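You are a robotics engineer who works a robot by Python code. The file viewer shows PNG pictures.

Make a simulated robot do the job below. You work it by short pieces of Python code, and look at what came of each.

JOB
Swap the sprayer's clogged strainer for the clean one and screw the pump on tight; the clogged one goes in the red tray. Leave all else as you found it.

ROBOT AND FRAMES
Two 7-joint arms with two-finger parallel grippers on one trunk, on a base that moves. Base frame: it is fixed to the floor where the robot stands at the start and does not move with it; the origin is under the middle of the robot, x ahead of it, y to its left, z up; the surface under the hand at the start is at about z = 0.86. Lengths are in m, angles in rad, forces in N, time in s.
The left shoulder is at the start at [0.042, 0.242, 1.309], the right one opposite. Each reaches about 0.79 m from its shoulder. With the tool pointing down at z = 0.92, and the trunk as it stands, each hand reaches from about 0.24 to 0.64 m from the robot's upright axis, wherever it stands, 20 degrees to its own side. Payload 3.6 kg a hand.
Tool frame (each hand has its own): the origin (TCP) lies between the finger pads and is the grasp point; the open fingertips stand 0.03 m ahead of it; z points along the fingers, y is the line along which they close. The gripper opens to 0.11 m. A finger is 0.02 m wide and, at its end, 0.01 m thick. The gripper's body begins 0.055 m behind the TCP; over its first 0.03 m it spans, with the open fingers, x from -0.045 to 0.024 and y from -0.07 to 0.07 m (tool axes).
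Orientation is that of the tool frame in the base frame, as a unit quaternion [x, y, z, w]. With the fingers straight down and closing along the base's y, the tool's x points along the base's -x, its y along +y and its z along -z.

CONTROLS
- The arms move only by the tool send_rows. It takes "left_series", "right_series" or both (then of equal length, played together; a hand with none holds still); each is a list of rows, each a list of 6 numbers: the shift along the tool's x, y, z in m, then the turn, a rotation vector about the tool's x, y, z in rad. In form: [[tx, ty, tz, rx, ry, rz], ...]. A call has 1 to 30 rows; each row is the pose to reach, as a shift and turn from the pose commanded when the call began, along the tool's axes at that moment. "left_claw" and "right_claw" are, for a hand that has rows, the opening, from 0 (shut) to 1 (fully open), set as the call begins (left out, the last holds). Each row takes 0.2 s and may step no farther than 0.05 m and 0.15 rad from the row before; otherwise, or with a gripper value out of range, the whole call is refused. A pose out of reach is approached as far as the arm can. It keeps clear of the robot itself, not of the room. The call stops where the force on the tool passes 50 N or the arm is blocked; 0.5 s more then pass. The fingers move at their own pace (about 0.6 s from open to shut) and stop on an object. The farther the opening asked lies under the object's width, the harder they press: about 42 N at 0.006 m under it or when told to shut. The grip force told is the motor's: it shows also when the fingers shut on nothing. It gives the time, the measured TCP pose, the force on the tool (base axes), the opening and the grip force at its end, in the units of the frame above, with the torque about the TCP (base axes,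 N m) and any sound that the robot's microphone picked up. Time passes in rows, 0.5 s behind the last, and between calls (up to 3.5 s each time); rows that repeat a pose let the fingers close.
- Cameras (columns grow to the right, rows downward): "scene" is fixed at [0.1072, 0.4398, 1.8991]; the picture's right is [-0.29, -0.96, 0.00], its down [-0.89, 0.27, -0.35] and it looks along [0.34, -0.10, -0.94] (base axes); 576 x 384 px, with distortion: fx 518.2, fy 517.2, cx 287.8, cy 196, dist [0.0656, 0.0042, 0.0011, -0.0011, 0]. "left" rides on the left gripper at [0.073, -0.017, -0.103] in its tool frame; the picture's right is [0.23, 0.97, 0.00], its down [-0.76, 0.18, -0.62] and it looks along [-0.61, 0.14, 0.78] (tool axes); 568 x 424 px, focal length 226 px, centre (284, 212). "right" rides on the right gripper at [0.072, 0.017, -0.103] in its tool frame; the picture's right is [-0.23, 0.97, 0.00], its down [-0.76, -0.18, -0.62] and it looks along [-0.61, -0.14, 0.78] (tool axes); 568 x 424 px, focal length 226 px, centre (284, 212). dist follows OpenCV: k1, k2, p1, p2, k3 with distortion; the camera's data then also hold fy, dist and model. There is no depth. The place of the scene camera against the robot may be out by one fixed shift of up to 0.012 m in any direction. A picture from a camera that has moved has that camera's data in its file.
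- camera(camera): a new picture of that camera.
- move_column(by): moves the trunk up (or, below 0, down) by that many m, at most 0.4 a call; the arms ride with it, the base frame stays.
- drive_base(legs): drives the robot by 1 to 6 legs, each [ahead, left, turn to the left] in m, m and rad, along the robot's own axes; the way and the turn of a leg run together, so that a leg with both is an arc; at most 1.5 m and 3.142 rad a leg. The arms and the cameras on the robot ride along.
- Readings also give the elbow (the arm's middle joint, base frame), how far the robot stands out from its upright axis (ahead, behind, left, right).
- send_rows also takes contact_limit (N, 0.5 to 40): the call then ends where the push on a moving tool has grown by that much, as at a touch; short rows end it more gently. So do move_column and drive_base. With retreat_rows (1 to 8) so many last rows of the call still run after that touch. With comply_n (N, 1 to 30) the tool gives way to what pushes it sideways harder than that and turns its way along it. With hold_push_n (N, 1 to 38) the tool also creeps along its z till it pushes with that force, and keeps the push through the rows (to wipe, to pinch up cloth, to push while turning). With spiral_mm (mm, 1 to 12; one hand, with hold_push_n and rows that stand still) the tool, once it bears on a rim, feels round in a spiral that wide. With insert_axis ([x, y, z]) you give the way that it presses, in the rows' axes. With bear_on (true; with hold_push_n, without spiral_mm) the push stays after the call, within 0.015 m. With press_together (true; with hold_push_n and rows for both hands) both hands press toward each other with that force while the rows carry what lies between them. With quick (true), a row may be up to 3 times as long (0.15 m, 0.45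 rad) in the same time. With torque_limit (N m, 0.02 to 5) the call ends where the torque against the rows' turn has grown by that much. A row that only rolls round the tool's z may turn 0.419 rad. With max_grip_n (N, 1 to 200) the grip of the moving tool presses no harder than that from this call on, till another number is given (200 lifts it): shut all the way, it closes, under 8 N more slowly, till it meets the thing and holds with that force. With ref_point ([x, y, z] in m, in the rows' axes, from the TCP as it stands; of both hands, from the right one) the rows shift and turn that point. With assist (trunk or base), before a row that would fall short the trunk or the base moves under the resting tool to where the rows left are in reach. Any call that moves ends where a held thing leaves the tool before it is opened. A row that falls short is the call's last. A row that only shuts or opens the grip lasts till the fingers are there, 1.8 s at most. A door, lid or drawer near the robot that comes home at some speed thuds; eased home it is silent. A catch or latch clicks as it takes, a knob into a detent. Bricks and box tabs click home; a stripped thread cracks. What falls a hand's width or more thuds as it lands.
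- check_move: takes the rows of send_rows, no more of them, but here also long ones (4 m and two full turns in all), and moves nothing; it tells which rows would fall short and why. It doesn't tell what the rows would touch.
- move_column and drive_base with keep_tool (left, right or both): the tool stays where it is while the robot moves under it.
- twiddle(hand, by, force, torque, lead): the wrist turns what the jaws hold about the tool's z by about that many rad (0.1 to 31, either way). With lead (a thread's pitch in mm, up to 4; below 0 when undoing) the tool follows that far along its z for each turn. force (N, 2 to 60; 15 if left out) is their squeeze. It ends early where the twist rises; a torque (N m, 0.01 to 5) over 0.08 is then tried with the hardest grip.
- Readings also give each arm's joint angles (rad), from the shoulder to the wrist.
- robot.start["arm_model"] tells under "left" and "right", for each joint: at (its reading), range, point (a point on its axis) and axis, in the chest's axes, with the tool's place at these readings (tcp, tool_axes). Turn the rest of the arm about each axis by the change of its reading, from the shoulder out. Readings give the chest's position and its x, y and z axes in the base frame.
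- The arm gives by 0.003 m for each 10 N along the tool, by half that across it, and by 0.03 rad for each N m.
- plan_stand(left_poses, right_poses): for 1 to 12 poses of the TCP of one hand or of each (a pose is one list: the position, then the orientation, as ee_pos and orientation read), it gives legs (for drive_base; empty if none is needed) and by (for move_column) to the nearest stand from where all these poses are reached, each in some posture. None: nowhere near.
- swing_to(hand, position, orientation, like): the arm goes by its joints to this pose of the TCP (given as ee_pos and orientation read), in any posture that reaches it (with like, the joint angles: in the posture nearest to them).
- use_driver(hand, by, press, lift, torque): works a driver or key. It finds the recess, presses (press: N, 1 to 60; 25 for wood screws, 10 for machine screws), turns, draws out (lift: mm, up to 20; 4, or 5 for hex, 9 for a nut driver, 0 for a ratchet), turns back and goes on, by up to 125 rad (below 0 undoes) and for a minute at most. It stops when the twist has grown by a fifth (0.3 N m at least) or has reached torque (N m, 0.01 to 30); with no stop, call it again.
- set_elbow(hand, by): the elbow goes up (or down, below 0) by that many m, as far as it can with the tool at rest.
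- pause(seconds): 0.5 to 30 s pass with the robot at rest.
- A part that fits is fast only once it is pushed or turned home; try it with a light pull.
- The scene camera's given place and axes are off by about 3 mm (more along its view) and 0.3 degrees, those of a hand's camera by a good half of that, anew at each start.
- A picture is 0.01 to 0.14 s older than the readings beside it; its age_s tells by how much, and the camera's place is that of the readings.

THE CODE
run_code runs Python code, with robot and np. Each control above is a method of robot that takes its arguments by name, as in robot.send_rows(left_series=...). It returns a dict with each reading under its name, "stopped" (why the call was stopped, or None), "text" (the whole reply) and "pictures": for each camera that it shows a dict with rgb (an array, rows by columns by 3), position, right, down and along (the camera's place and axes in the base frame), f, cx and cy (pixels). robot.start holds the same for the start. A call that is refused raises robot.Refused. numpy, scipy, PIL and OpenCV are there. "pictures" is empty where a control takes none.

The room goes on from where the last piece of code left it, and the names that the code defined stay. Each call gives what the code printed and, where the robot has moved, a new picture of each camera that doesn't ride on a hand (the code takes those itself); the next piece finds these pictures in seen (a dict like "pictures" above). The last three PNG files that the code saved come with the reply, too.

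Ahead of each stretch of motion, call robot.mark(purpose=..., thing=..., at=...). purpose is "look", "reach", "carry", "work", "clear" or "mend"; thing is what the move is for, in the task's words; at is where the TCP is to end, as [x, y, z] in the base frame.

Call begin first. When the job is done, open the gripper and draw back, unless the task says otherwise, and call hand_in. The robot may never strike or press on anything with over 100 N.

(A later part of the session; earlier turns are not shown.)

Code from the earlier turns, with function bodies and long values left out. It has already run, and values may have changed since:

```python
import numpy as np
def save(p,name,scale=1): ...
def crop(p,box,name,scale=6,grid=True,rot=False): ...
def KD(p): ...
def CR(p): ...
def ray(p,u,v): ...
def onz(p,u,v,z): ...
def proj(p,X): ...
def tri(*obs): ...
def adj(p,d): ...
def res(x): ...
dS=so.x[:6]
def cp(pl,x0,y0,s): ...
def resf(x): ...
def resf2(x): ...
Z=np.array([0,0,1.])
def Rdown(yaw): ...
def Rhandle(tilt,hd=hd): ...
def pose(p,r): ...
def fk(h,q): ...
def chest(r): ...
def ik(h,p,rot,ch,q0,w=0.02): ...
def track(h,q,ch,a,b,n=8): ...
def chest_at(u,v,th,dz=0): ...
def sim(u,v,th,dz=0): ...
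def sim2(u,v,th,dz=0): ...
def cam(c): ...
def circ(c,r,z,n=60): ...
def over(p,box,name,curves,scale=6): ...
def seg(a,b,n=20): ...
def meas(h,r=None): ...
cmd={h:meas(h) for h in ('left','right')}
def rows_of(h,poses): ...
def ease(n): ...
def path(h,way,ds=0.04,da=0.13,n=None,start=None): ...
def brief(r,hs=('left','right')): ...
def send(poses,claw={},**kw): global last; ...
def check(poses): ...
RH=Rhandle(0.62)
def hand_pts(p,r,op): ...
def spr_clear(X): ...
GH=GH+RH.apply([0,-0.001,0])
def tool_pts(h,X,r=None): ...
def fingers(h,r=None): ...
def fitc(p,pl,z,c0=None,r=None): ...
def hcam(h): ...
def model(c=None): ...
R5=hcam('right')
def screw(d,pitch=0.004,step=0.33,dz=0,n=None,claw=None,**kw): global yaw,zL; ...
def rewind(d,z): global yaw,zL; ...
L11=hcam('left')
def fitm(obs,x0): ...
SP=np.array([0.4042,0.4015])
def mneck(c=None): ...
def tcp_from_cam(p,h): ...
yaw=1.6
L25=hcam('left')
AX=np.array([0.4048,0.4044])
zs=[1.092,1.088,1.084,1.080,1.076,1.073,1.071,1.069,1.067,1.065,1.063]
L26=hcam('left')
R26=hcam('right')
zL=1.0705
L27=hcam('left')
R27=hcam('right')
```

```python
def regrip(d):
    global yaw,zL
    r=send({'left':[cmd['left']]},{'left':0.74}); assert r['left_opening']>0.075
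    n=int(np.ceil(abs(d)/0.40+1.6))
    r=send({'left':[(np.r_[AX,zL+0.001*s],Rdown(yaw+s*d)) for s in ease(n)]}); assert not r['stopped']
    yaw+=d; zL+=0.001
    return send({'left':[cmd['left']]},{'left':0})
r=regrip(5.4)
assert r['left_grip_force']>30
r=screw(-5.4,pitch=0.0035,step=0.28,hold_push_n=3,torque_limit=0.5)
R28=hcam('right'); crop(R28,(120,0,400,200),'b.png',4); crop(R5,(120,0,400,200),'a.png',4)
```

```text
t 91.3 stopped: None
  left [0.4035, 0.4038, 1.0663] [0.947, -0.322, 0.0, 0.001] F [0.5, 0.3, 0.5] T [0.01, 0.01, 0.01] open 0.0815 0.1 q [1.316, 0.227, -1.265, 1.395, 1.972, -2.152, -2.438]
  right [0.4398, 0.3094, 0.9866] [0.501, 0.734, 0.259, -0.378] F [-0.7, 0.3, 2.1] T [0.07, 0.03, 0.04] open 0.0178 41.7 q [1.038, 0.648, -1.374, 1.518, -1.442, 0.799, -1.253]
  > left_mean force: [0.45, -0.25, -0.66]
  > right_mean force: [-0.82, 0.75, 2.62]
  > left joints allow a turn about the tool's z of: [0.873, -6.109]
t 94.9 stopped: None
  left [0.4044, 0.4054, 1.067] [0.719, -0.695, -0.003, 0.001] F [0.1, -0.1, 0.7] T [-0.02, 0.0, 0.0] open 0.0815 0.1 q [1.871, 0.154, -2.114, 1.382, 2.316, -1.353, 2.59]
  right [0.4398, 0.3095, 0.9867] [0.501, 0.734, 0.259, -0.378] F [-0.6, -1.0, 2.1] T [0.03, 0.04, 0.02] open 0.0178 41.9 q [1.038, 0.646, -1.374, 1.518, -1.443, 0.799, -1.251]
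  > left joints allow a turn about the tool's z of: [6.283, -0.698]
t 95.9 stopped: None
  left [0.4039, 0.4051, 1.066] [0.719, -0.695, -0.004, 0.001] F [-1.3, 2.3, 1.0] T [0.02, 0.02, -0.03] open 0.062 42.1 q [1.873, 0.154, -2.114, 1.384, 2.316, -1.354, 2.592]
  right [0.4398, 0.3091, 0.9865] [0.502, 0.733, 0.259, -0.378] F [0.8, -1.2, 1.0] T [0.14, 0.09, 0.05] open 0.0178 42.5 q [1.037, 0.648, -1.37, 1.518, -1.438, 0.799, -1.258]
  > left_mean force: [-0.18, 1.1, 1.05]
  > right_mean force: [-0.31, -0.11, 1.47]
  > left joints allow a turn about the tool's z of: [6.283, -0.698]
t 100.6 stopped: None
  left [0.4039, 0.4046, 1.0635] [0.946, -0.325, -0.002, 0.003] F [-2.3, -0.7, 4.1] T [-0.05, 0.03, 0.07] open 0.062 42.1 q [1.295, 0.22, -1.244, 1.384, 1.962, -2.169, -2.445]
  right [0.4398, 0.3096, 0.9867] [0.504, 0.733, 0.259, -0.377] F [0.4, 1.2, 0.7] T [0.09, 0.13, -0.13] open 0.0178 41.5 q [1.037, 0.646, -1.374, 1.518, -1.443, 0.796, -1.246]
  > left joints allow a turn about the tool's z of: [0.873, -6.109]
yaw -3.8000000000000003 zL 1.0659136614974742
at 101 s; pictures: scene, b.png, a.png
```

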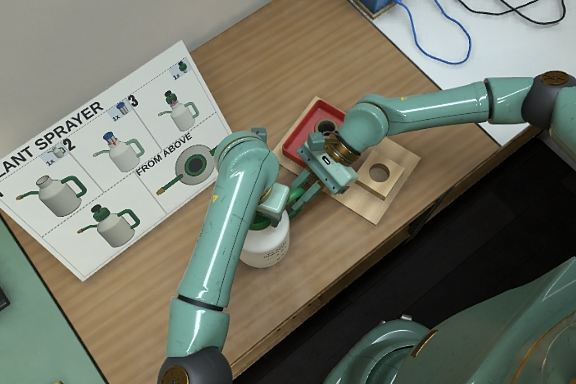

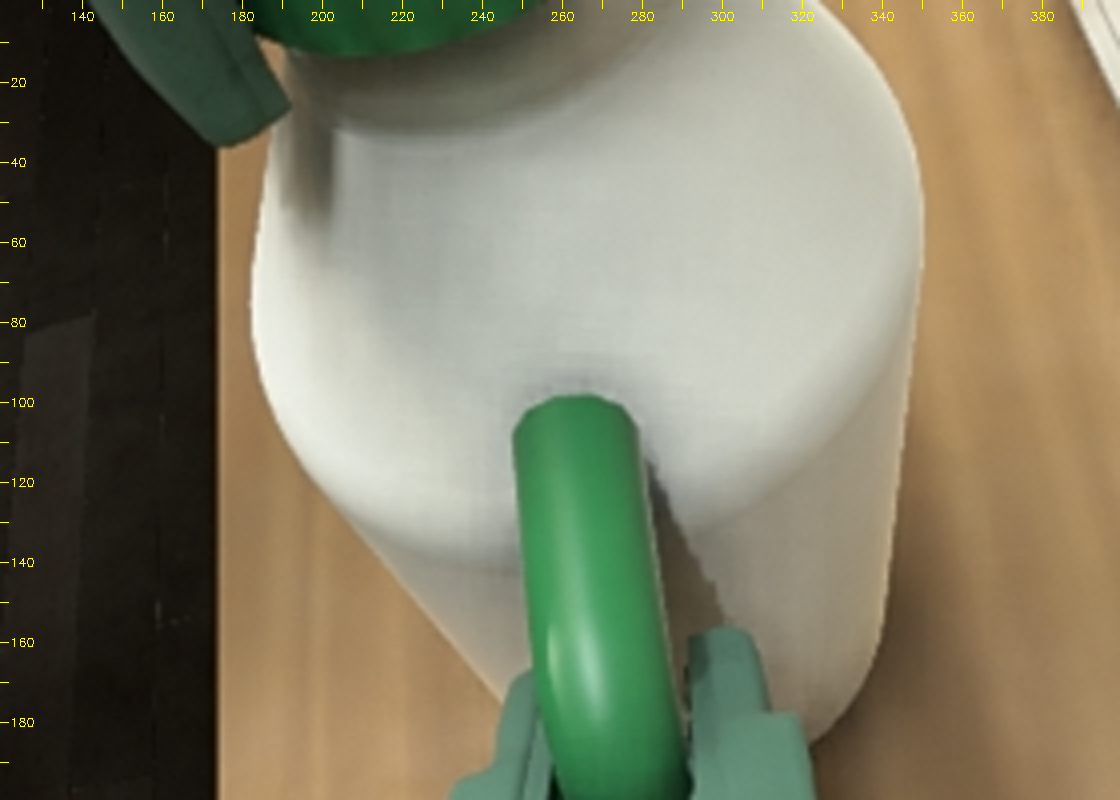

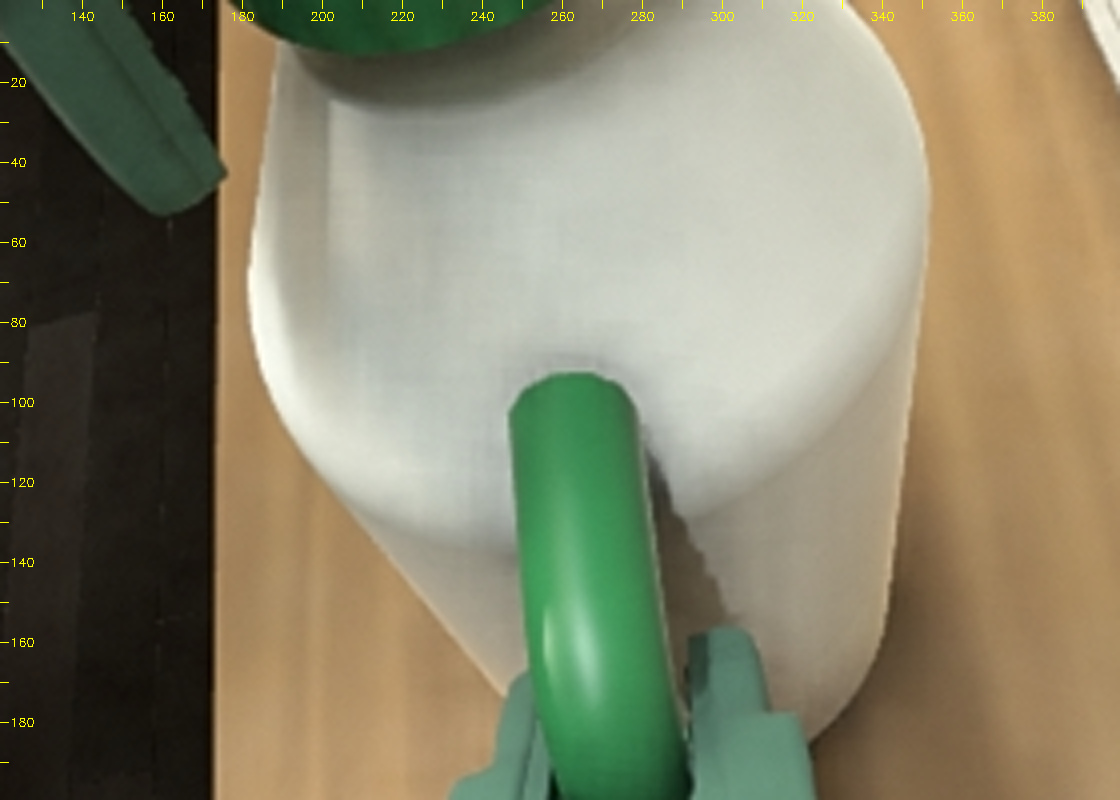

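```python
r=regrip(5.6)
assert r['left_grip_force']>30
def screw_steps(steps,pitch=0.0035,**kw):
    global yaw,zL
    cs=np.cumsum(steps)
    ps=[(np.r_[AX,zL-c*pitch/(2*np.pi)],Rdown(yaw-c)) for c in cs]
    r=send({'left':ps},**kw)
    if not r['stopped']: yaw-=cs[-1]; zL=ps[-1][0][2]
    else:
        a=(meas('left')[1]*Rdown(0).inv()).as_rotvec()[2]; a+=2*np.pi*np.round((yaw-cs[-1]/2-a)/(2*np.pi)); yaw=a; zL=meas('left')[0][2]
        cmd['left']=(np.r_[AX,zL],Rdown(yaw))
    print('yaw',yaw); return r
r=screw_steps([.1,.2]+[.28]*8+[.22,.16,.12]+[.08]*17,hold_push_n=3,torque_limit=0.4)
R29=hcam('right'); crop(R29,(120,0,400,200),'b.png',4)
```

```text
t 101.2 stopped: None
  left [0.4045, 0.4046, 1.062] [0.946, -0.323, -0.001, 0.003] F [-0.4, -0.8, -0.2] T [-0.01, -0.03, 0.08] open 0.0821 0.0 q [1.293, 0.22, -1.244, 1.382, 1.962, -2.169, -2.443]
  right [0.4399, 0.3095, 0.9866] [0.502, 0.734, 0.259, -0.378] F [0.4, 0.9, 0.8] T [0.07, 0.08, -0.01] open 0.0178 41.8 q [1.038, 0.646, -1.374, 1.518, -1.442, 0.798, -1.251]
  > left_mean force: [-0.63, -0.24, 1.27]
  > right_mean force: [-0.13, 0.63, 1.1]
  > left joints allow a turn about the tool's z of: [0.873, -6.109]
t 104.8 stopped: None
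  left [0.4053, 0.4045, 1.0617] [0.786, -0.618, -0.002, 0.005] F [0.0, 0.3, 0.9] T [0.0, -0.03, -0.01] open 0.0821 0.0 q [1.869, 0.152, -2.122, 1.379, 2.316, -1.337, 2.78]
  right [0.4399, 0.3095, 0.9866] [0.502, 0.734, 0.258, -0.377] F [-0.5, -0.1, 2.6] T [0.06, 0.03, 0.01] open 0.0178 42.0 q [1.038, 0.646, -1.374, 1.518, -1.442, 0.798, -1.251]
  > left joints allow a turn about the tool's z of: [6.283, -0.524]
t 105.7 stopped: None
  left [0.4048, 0.4043, 1.0621] [0.784, -0.62, -0.002, 0.004] F [-0.7, 1.3, 2.3] T [-0.09, 0.06, 0.0] open 0.0631 42.3 q [1.869, 0.15, -2.122, 1.382, 2.316, -1.34, 2.78]
  right [0.4399, 0.3091, 0.9865] [0.502, 0.733, 0.259, -0.378] F [0.1, -0.9, -0.1] T [0.17, 0.07, -0.03] open 0.0178 41.8 q [1.035, 0.648, -1.37, 1.518, -1.438, 0.798, -1.257]
  > left_mean force: [-0.38, 1.0, 0.81]
  > right_mean force: [0.06, -0.6, 1.27]
  > left joints allow a turn about the tool's z of: [6.283, -0.524]
t 112.1 stopped: None
  left [0.4035, 0.4044, 1.0606] [0.963, 0.269, 0.003, 0.002] F [-0.9, -3.1, 2.8] T [-0.09, -0.27, 0.05] open 0.0631 42.3 q [1.386, 0.248, -1.395, 1.396, 1.979, -2.002, -1.295]
  right [0.4396, 0.3096, 0.9867] [0.504, 0.733, 0.258, -0.377] F [-0.8, 2.3, 1.6] T [-0.02, 0.14, -0.12] open 0.0178 42.2 q [1.038, 0.646, -1.374, 1.518, -1.443, 0.796, -1.246]
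  > left joints allow a turn about the tool's z of: [1.92, -4.887]
yaw -2.600000000000002
at 112 s; pictures: scene, b.png
```

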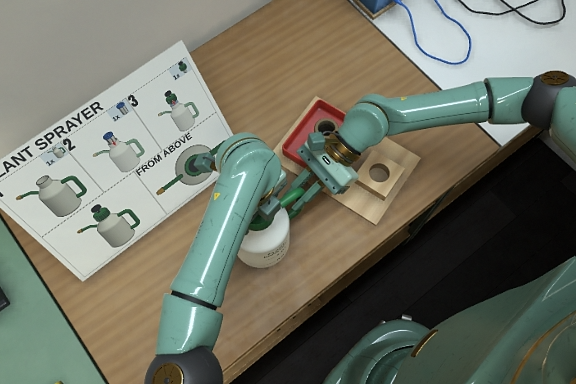

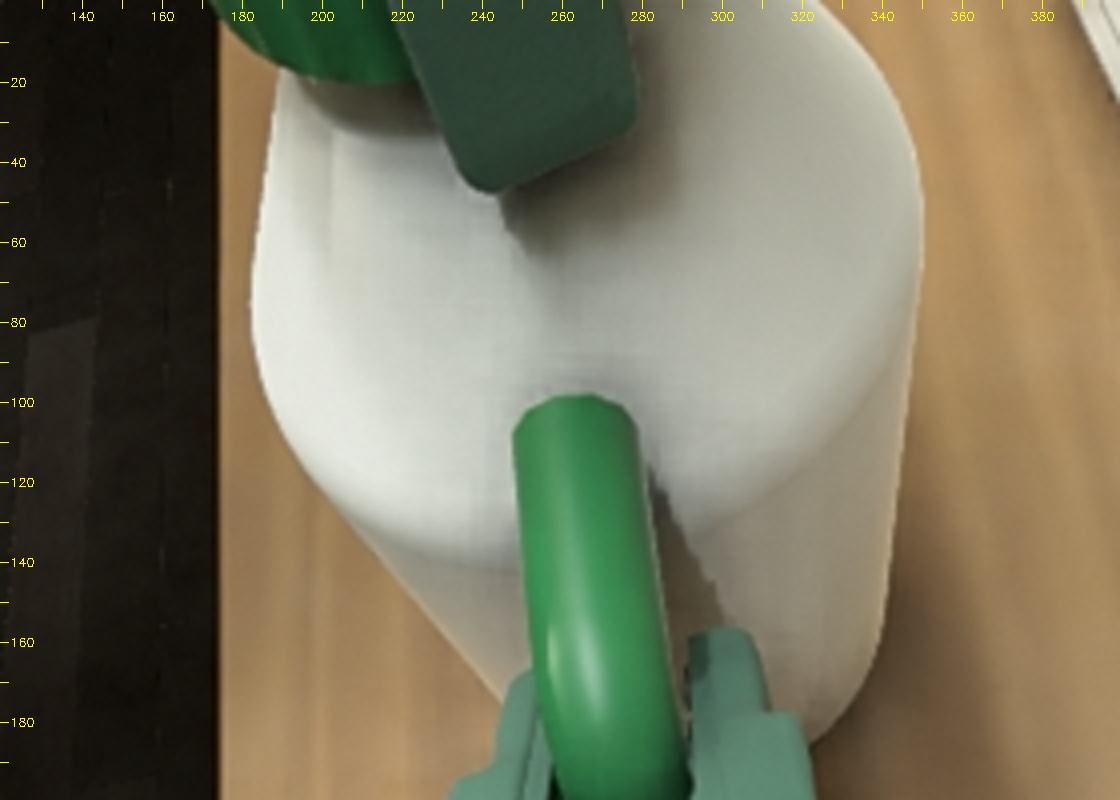

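```python
r=screw_steps([.06]*28,hold_push_n=3,torque_limit=0.8)
R30=hcam('right'); crop(R30,(120,0,400,200),'b.png',4)
```

```text
t 115.2 stopped: stopped in row 13 (left hand): the torque grew by the amount asked; the commanded pose is now the measured one
  left [0.4046, 0.4057, 1.0604] [0.998, -0.07, 0.001, 0.003] F [-0.5, -0.7, 0.4] T [-0.14, -0.09, -0.37] open 0.0631 41.9 q [1.326, 0.23, -1.302, 1.381, 1.96, -2.094, -1.96]
  right [0.4379, 0.3119, 0.9857] [0.506, 0.732, 0.258, -0.377] F [0.5, 0.8, 1.5] T [0.05, 0.1, 0.36] open 0.0179 42.0 q [1.037, 0.648, -1.375, 1.524, -1.445, 0.792, -1.236]
  > left joints allow a turn about the tool's z of: [1.222, -5.585]
  > stopped in row 13 (left hand): the torque grew by the amount asked; the commanded pose is now the measured one
yaw -3.2816582142499637
at 115 s; pictures: scene, b.png
```

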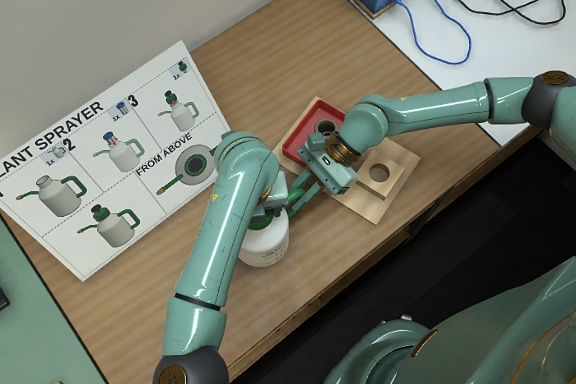

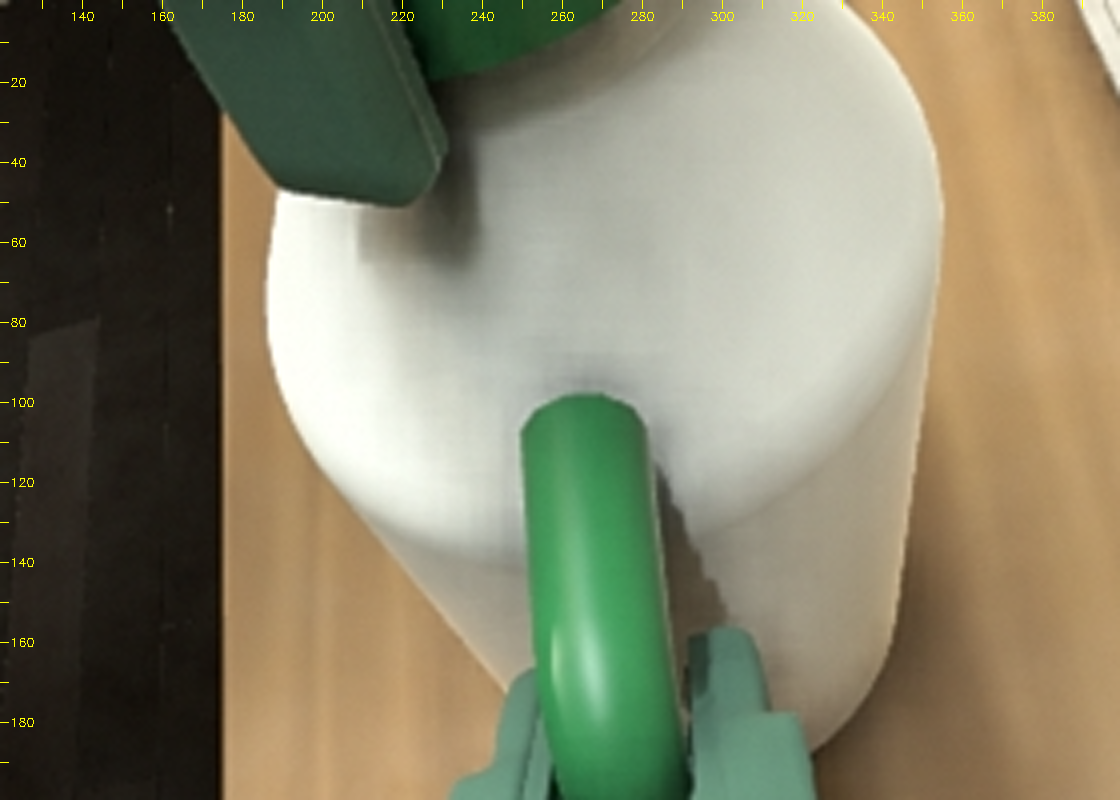

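```python
r=screw_steps([.03]*6,torque_limit=1.7)
print((meas('left')[1]*Rdown(0).inv()).as_rotvec())
R31=hcam('right'); crop(R31,(120,0,400,200),'b.png',4)
L31=hcam('left'); crop(L31,(190,50,380,260),'a.png',5)
```

```text
t 118.1 stopped: None
  left [0.4078, 0.4061, 1.0599] [0.991, -0.132, 0.003, -0.001] F [8.6, 0.2, 1.4] T [0.1, 0.03, 1.35] open 0.063 41.6 q [1.318, 0.225, -1.286, 1.375, 1.944, -2.11, -2.082]
  right [0.4354, 0.3116, 0.9864] [0.51, 0.727, 0.261, -0.379] F [-10.3, -1.0, 4.4] T [0.06, -0.01, -0.33] open 0.0179 42.3 q [1.03, 0.654, -1.377, 1.546, -1.457, 0.764, -1.197]
  > left joints allow a turn about the tool's z of: [1.047, -5.76]
yaw -3.461658214249964
[-0.0087 -0.0029  2.8767]
at 118 s; pictures: scene, b.png, a.png
```

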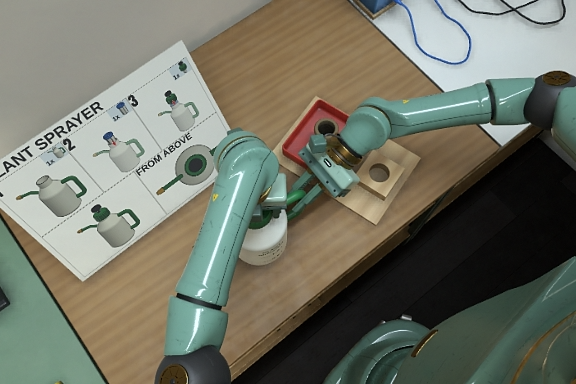

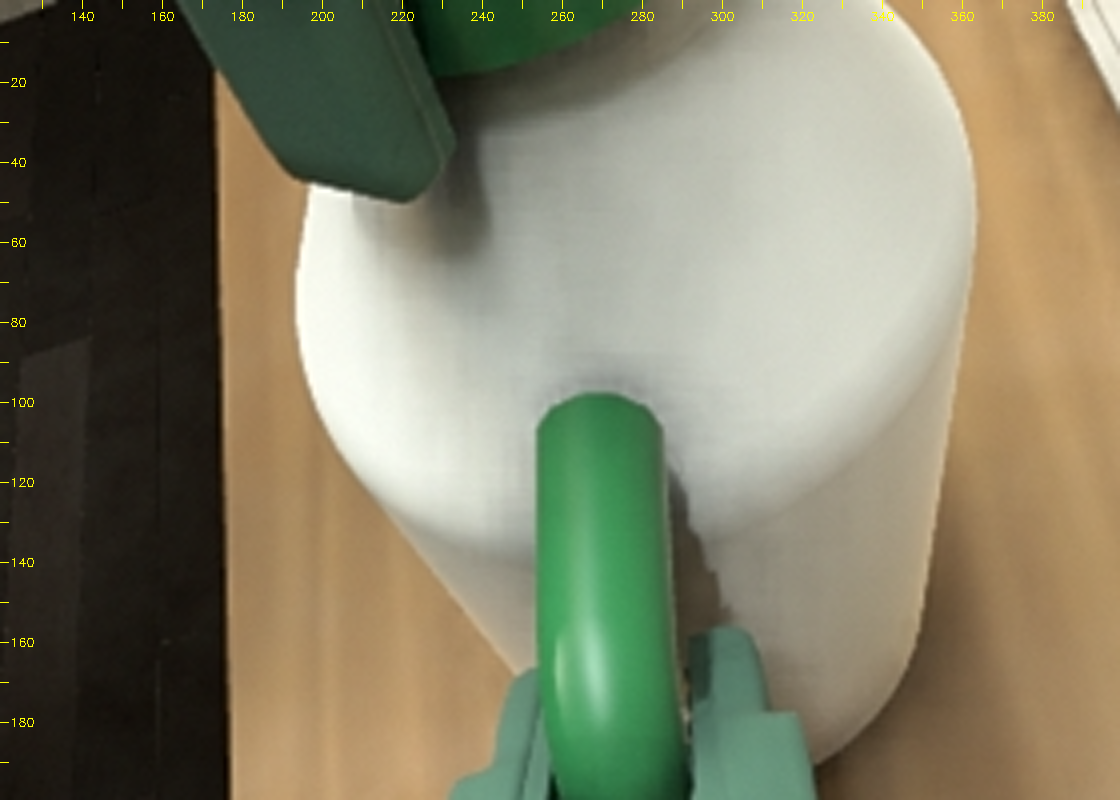

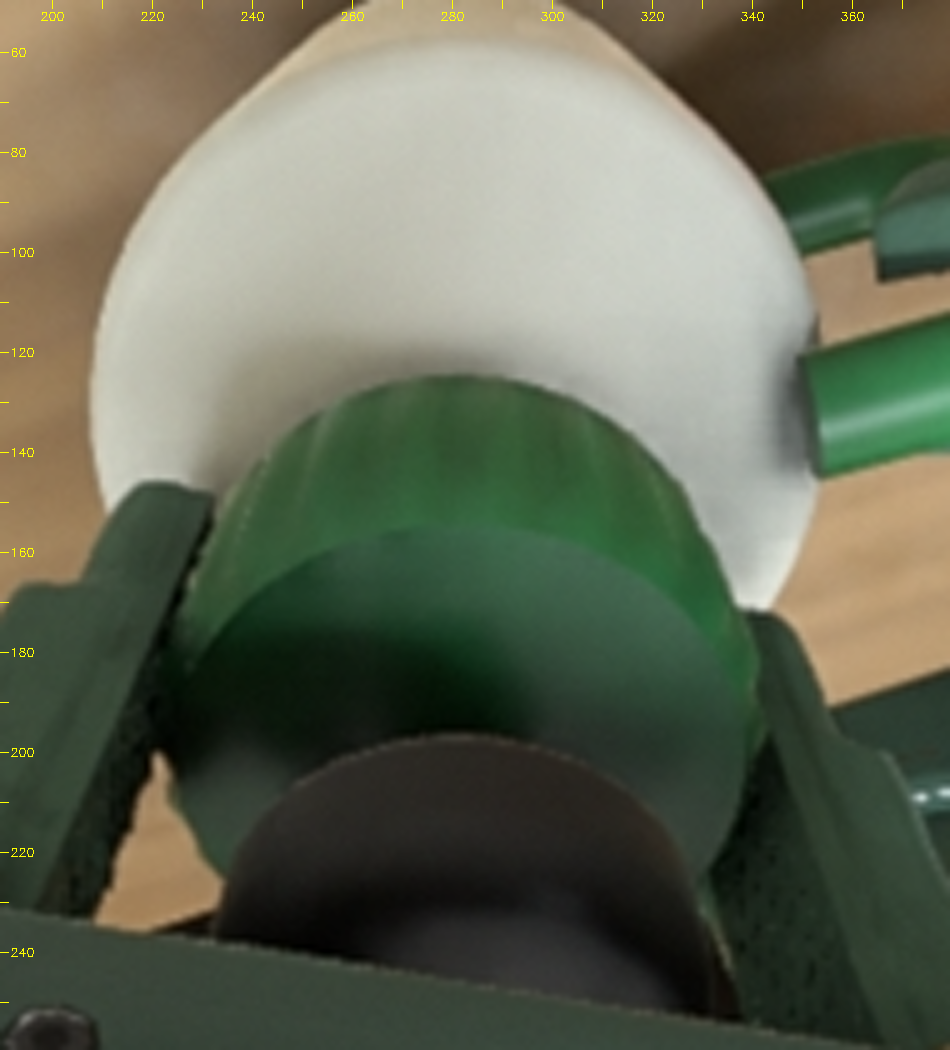

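```python
robot.mark(purpose='clear',thing='pump',at=[0.33,0.50,1.22])
r=send({'left':[cmd['left']]},{'left':0.85})
R32=hcam('right'); crop(R32,(160,0,320,60),'a.png',8); crop(R5,(160,0,320,60),'b.png',8)
```

```text
t 118.7 stopped: None
  left [0.4059, 0.4059, 1.0612] [0.988, -0.152, 0.002, 0.003] F [0.5, 0.0, -0.1] T [-0.02, 0.01, 0.02] open 0.0932 0.1 q [1.312, 0.229, -1.279, 1.382, 1.95, -2.114, -2.121]
  right [0.4376, 0.3121, 0.986] [0.508, 0.729, 0.257, -0.379] F [-0.5, 0.0, 0.6] T [-0.03, 0.22, 0.03] open 0.0179 42.1 q [1.035, 0.648, -1.374, 1.525, -1.443, 0.789, -1.229]
  > left_mean force: [2.27, 0.3, 0.32]
  > right_mean force: [-3.27, -0.46, 1.67]
  > left joints allow a turn about the tool's z of: [1.047, -5.76]
at 119 s; pictures: scene, a.png, b.png
```

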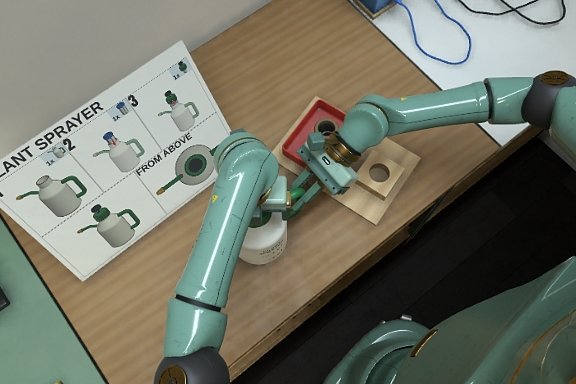

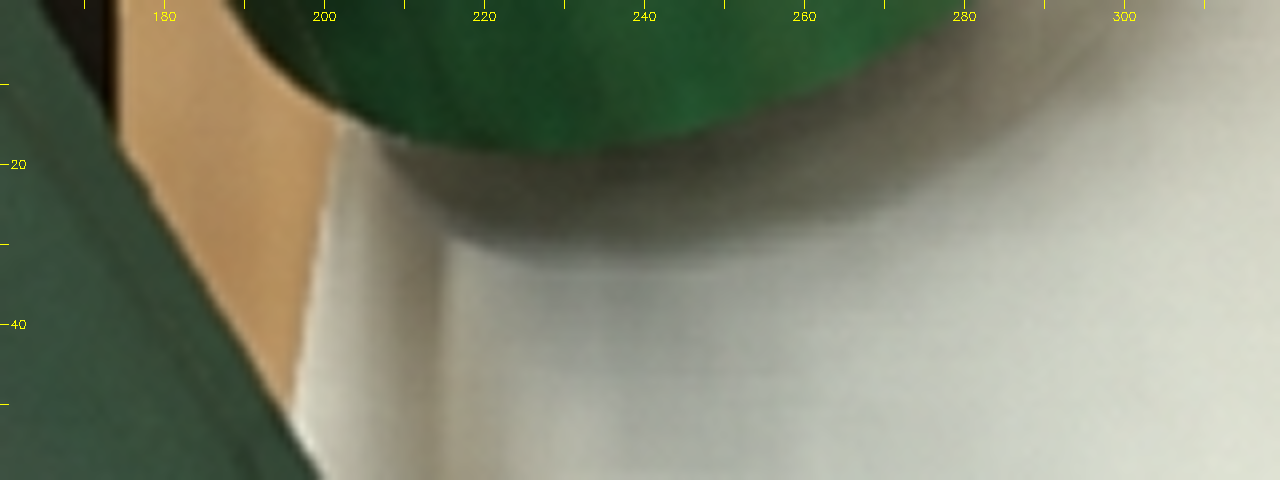

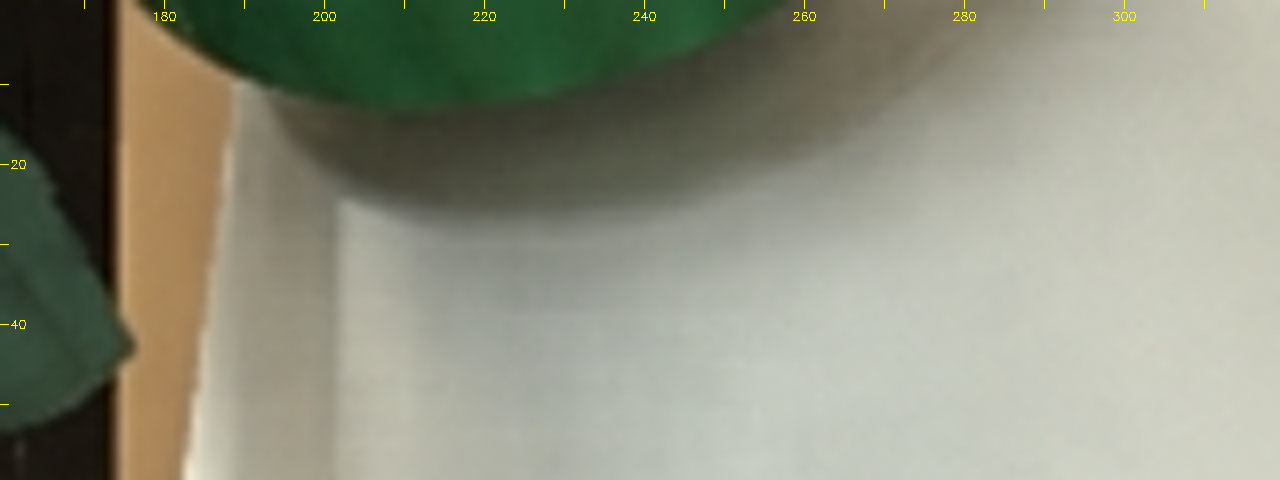

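```python
cmd['left']=meas('left')
robot.mark(purpose='clear',thing='sprayer',at=[0.45,0.19,1.12])
r=send({'right':[cmd['right']]},{'right':0.7}); assert r['right_opening']>0.05
pL,qL=cmd['left']
pl=path('left',[(pL+Z*0.095,qL),([0.36,0.46,1.2],qL),([0.27,0.57,1.21],qL)],n=10)
pr=path('right',[(GH-RH.apply([0,0,0.07]),RH),([0.45,0.19,1.12],RH)],n=10)
r=send({'left':pl,'right':pr})
S33=adj(cam('scene'),dS); crop(S33,(180,80,440,290),'a.png',5)
R33=hcam('right'); crop(R33,(0,0,568,300),'b.png',2)
L33=hcam('left'); crop(L33,(0,0,568,300),'c.png',2)
```

```text
t 119.7 stopped: None
  left [0.4063, 0.4058, 1.0613] [0.988, -0.154, 0.002, 0.003] F [0.1, -0.2, -0.5] T [0.01, 0.0, 0.02] open 0.0932 0.1 q [1.312, 0.229, -1.279, 1.382, 1.95, -2.114, -2.124]
  right [0.4377, 0.3118, 0.9855] [0.506, 0.73, 0.261, -0.379] F [-0.5, 0.4, 0.4] T [0.0, 0.0, -0.02] open 0.077 0.0 q [1.031, 0.649, -1.372, 1.527, -1.445, 0.784, -1.234]
  > left_mean force: [0.16, 0.07, -0.01]
  > right_mean force: [-0.34, 0.02, -0.08]
  > right joints allow a turn about the tool's z of: [5.585, -1.745]
t 122.3 stopped: None
  left [0.272, 0.5712, 1.2092] [0.988, -0.154, 0.003, 0.003] F [-0.2, -0.4, -0.9] T [0.02, 0.03, 0.03] open 0.0932 0.0 q [1.618, 0.855, -1.262, 1.787, 2.517, -2.363, -2.107]
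  right [0.4489, 0.1902, 1.1176] [0.506, 0.73, 0.261, -0.379] F [0.3, 0.0, -0.9] T [-0.01, 0.0, -0.01] open 0.077 0.0 q [1.155, 1.096, -1.237, 1.923, -1.347, 1.0, -1.206]
  > left joints allow a turn about the tool's z of: [1.222, -5.76]
  > right joints allow a turn about the tool's z of: [4.887, -1.745]
at 122 s; pictures: scene, a.png, b.png, c.png
```

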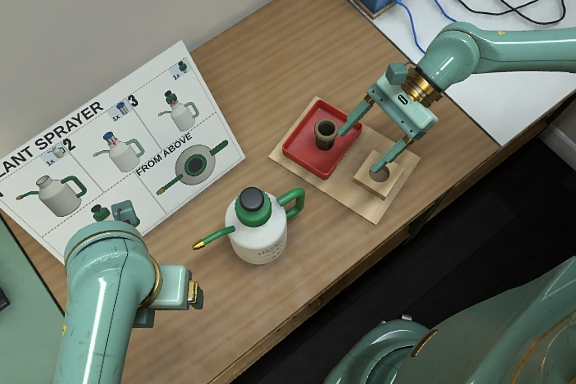

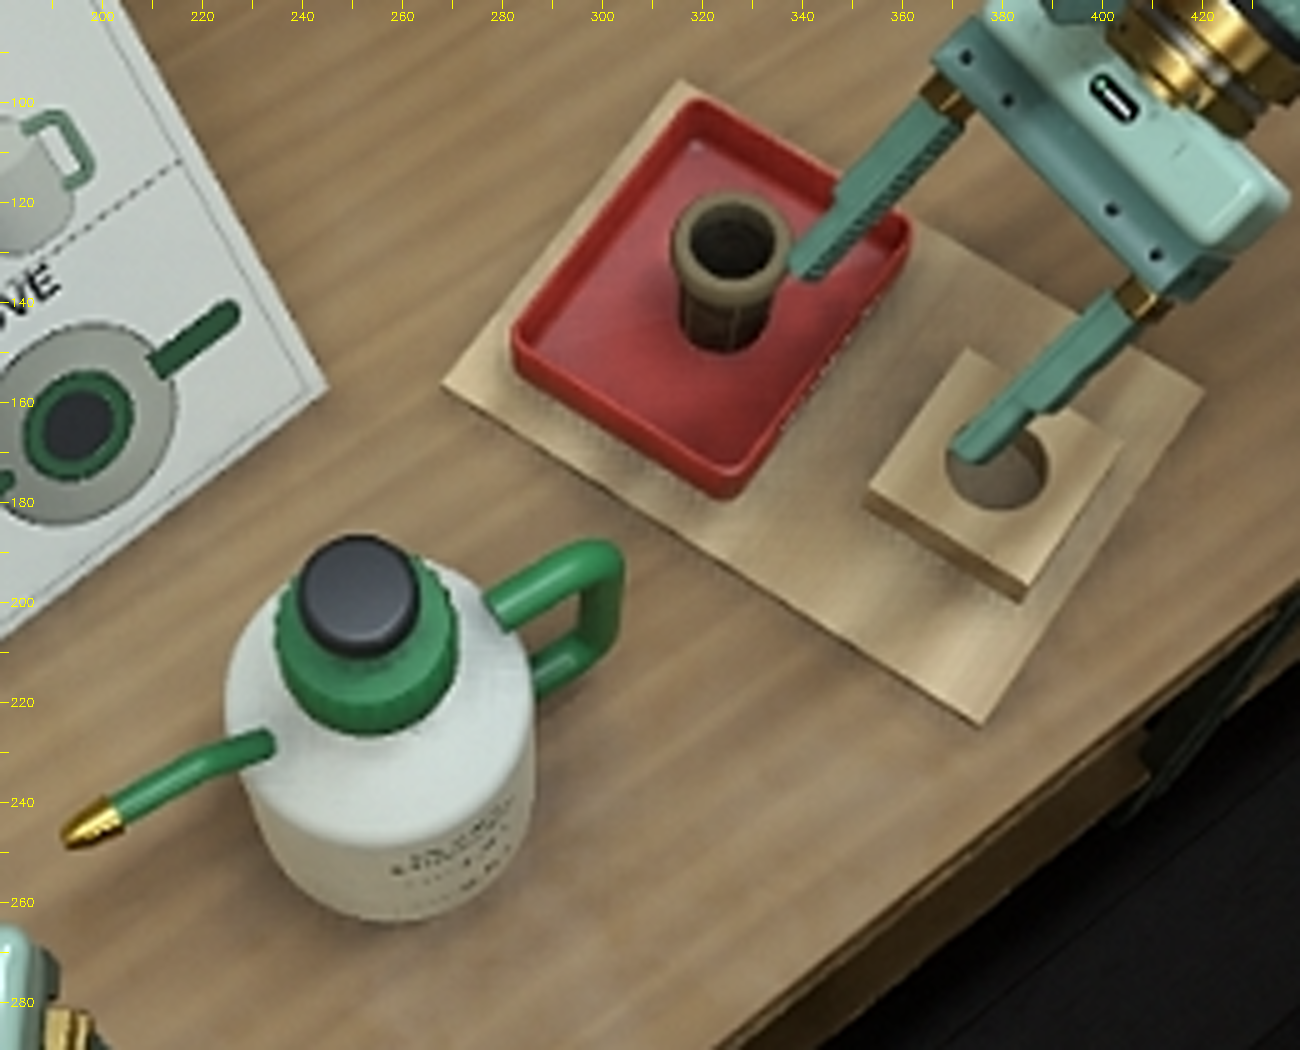

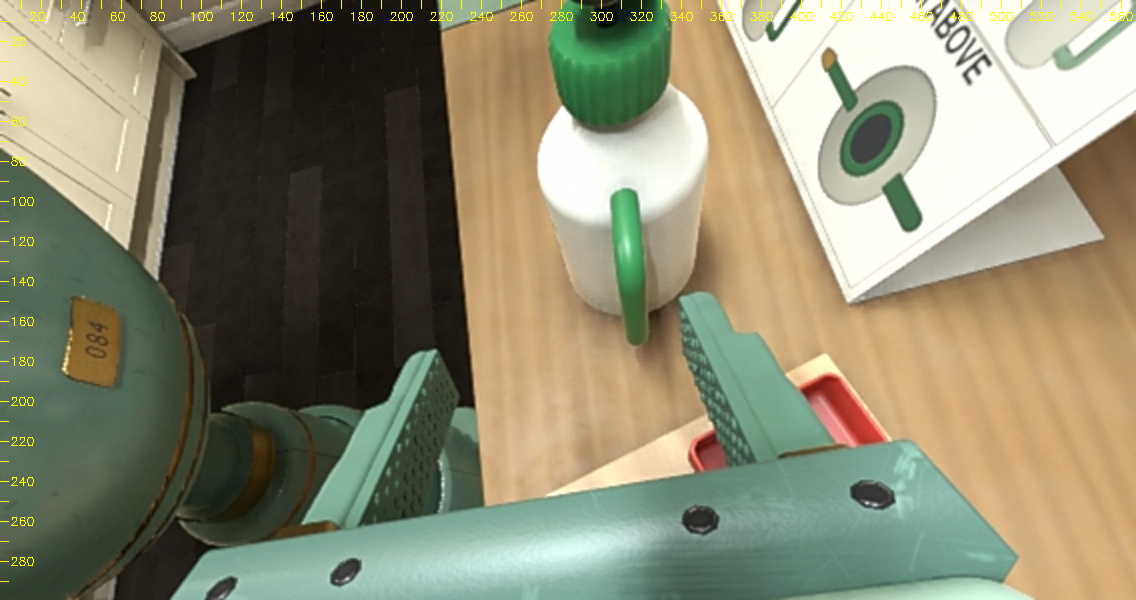

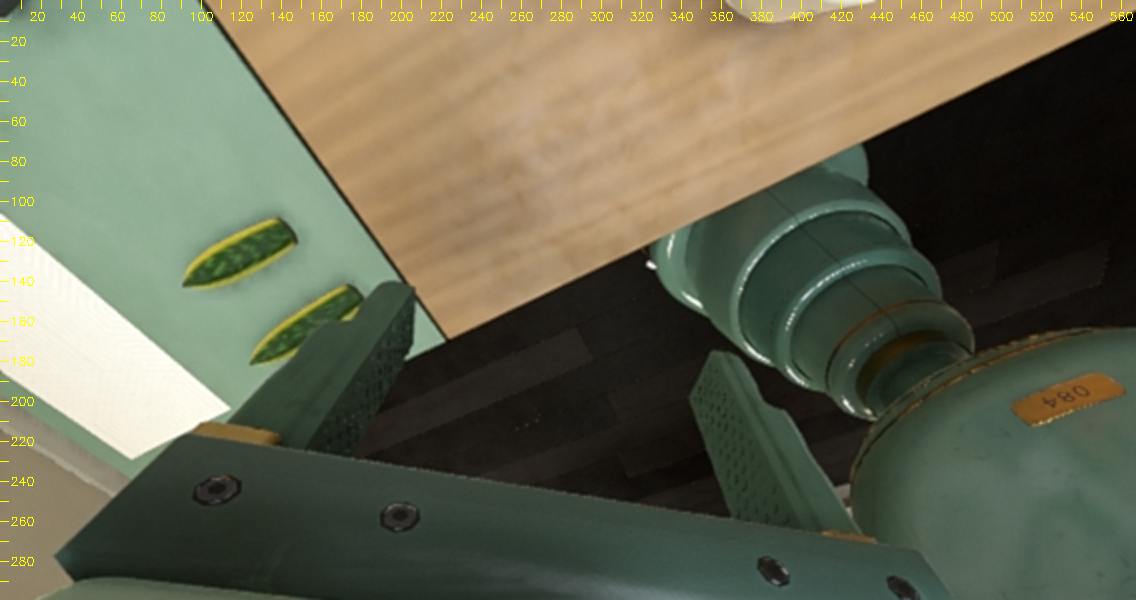

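Request:
hand_in()

```text
Handed in.
```

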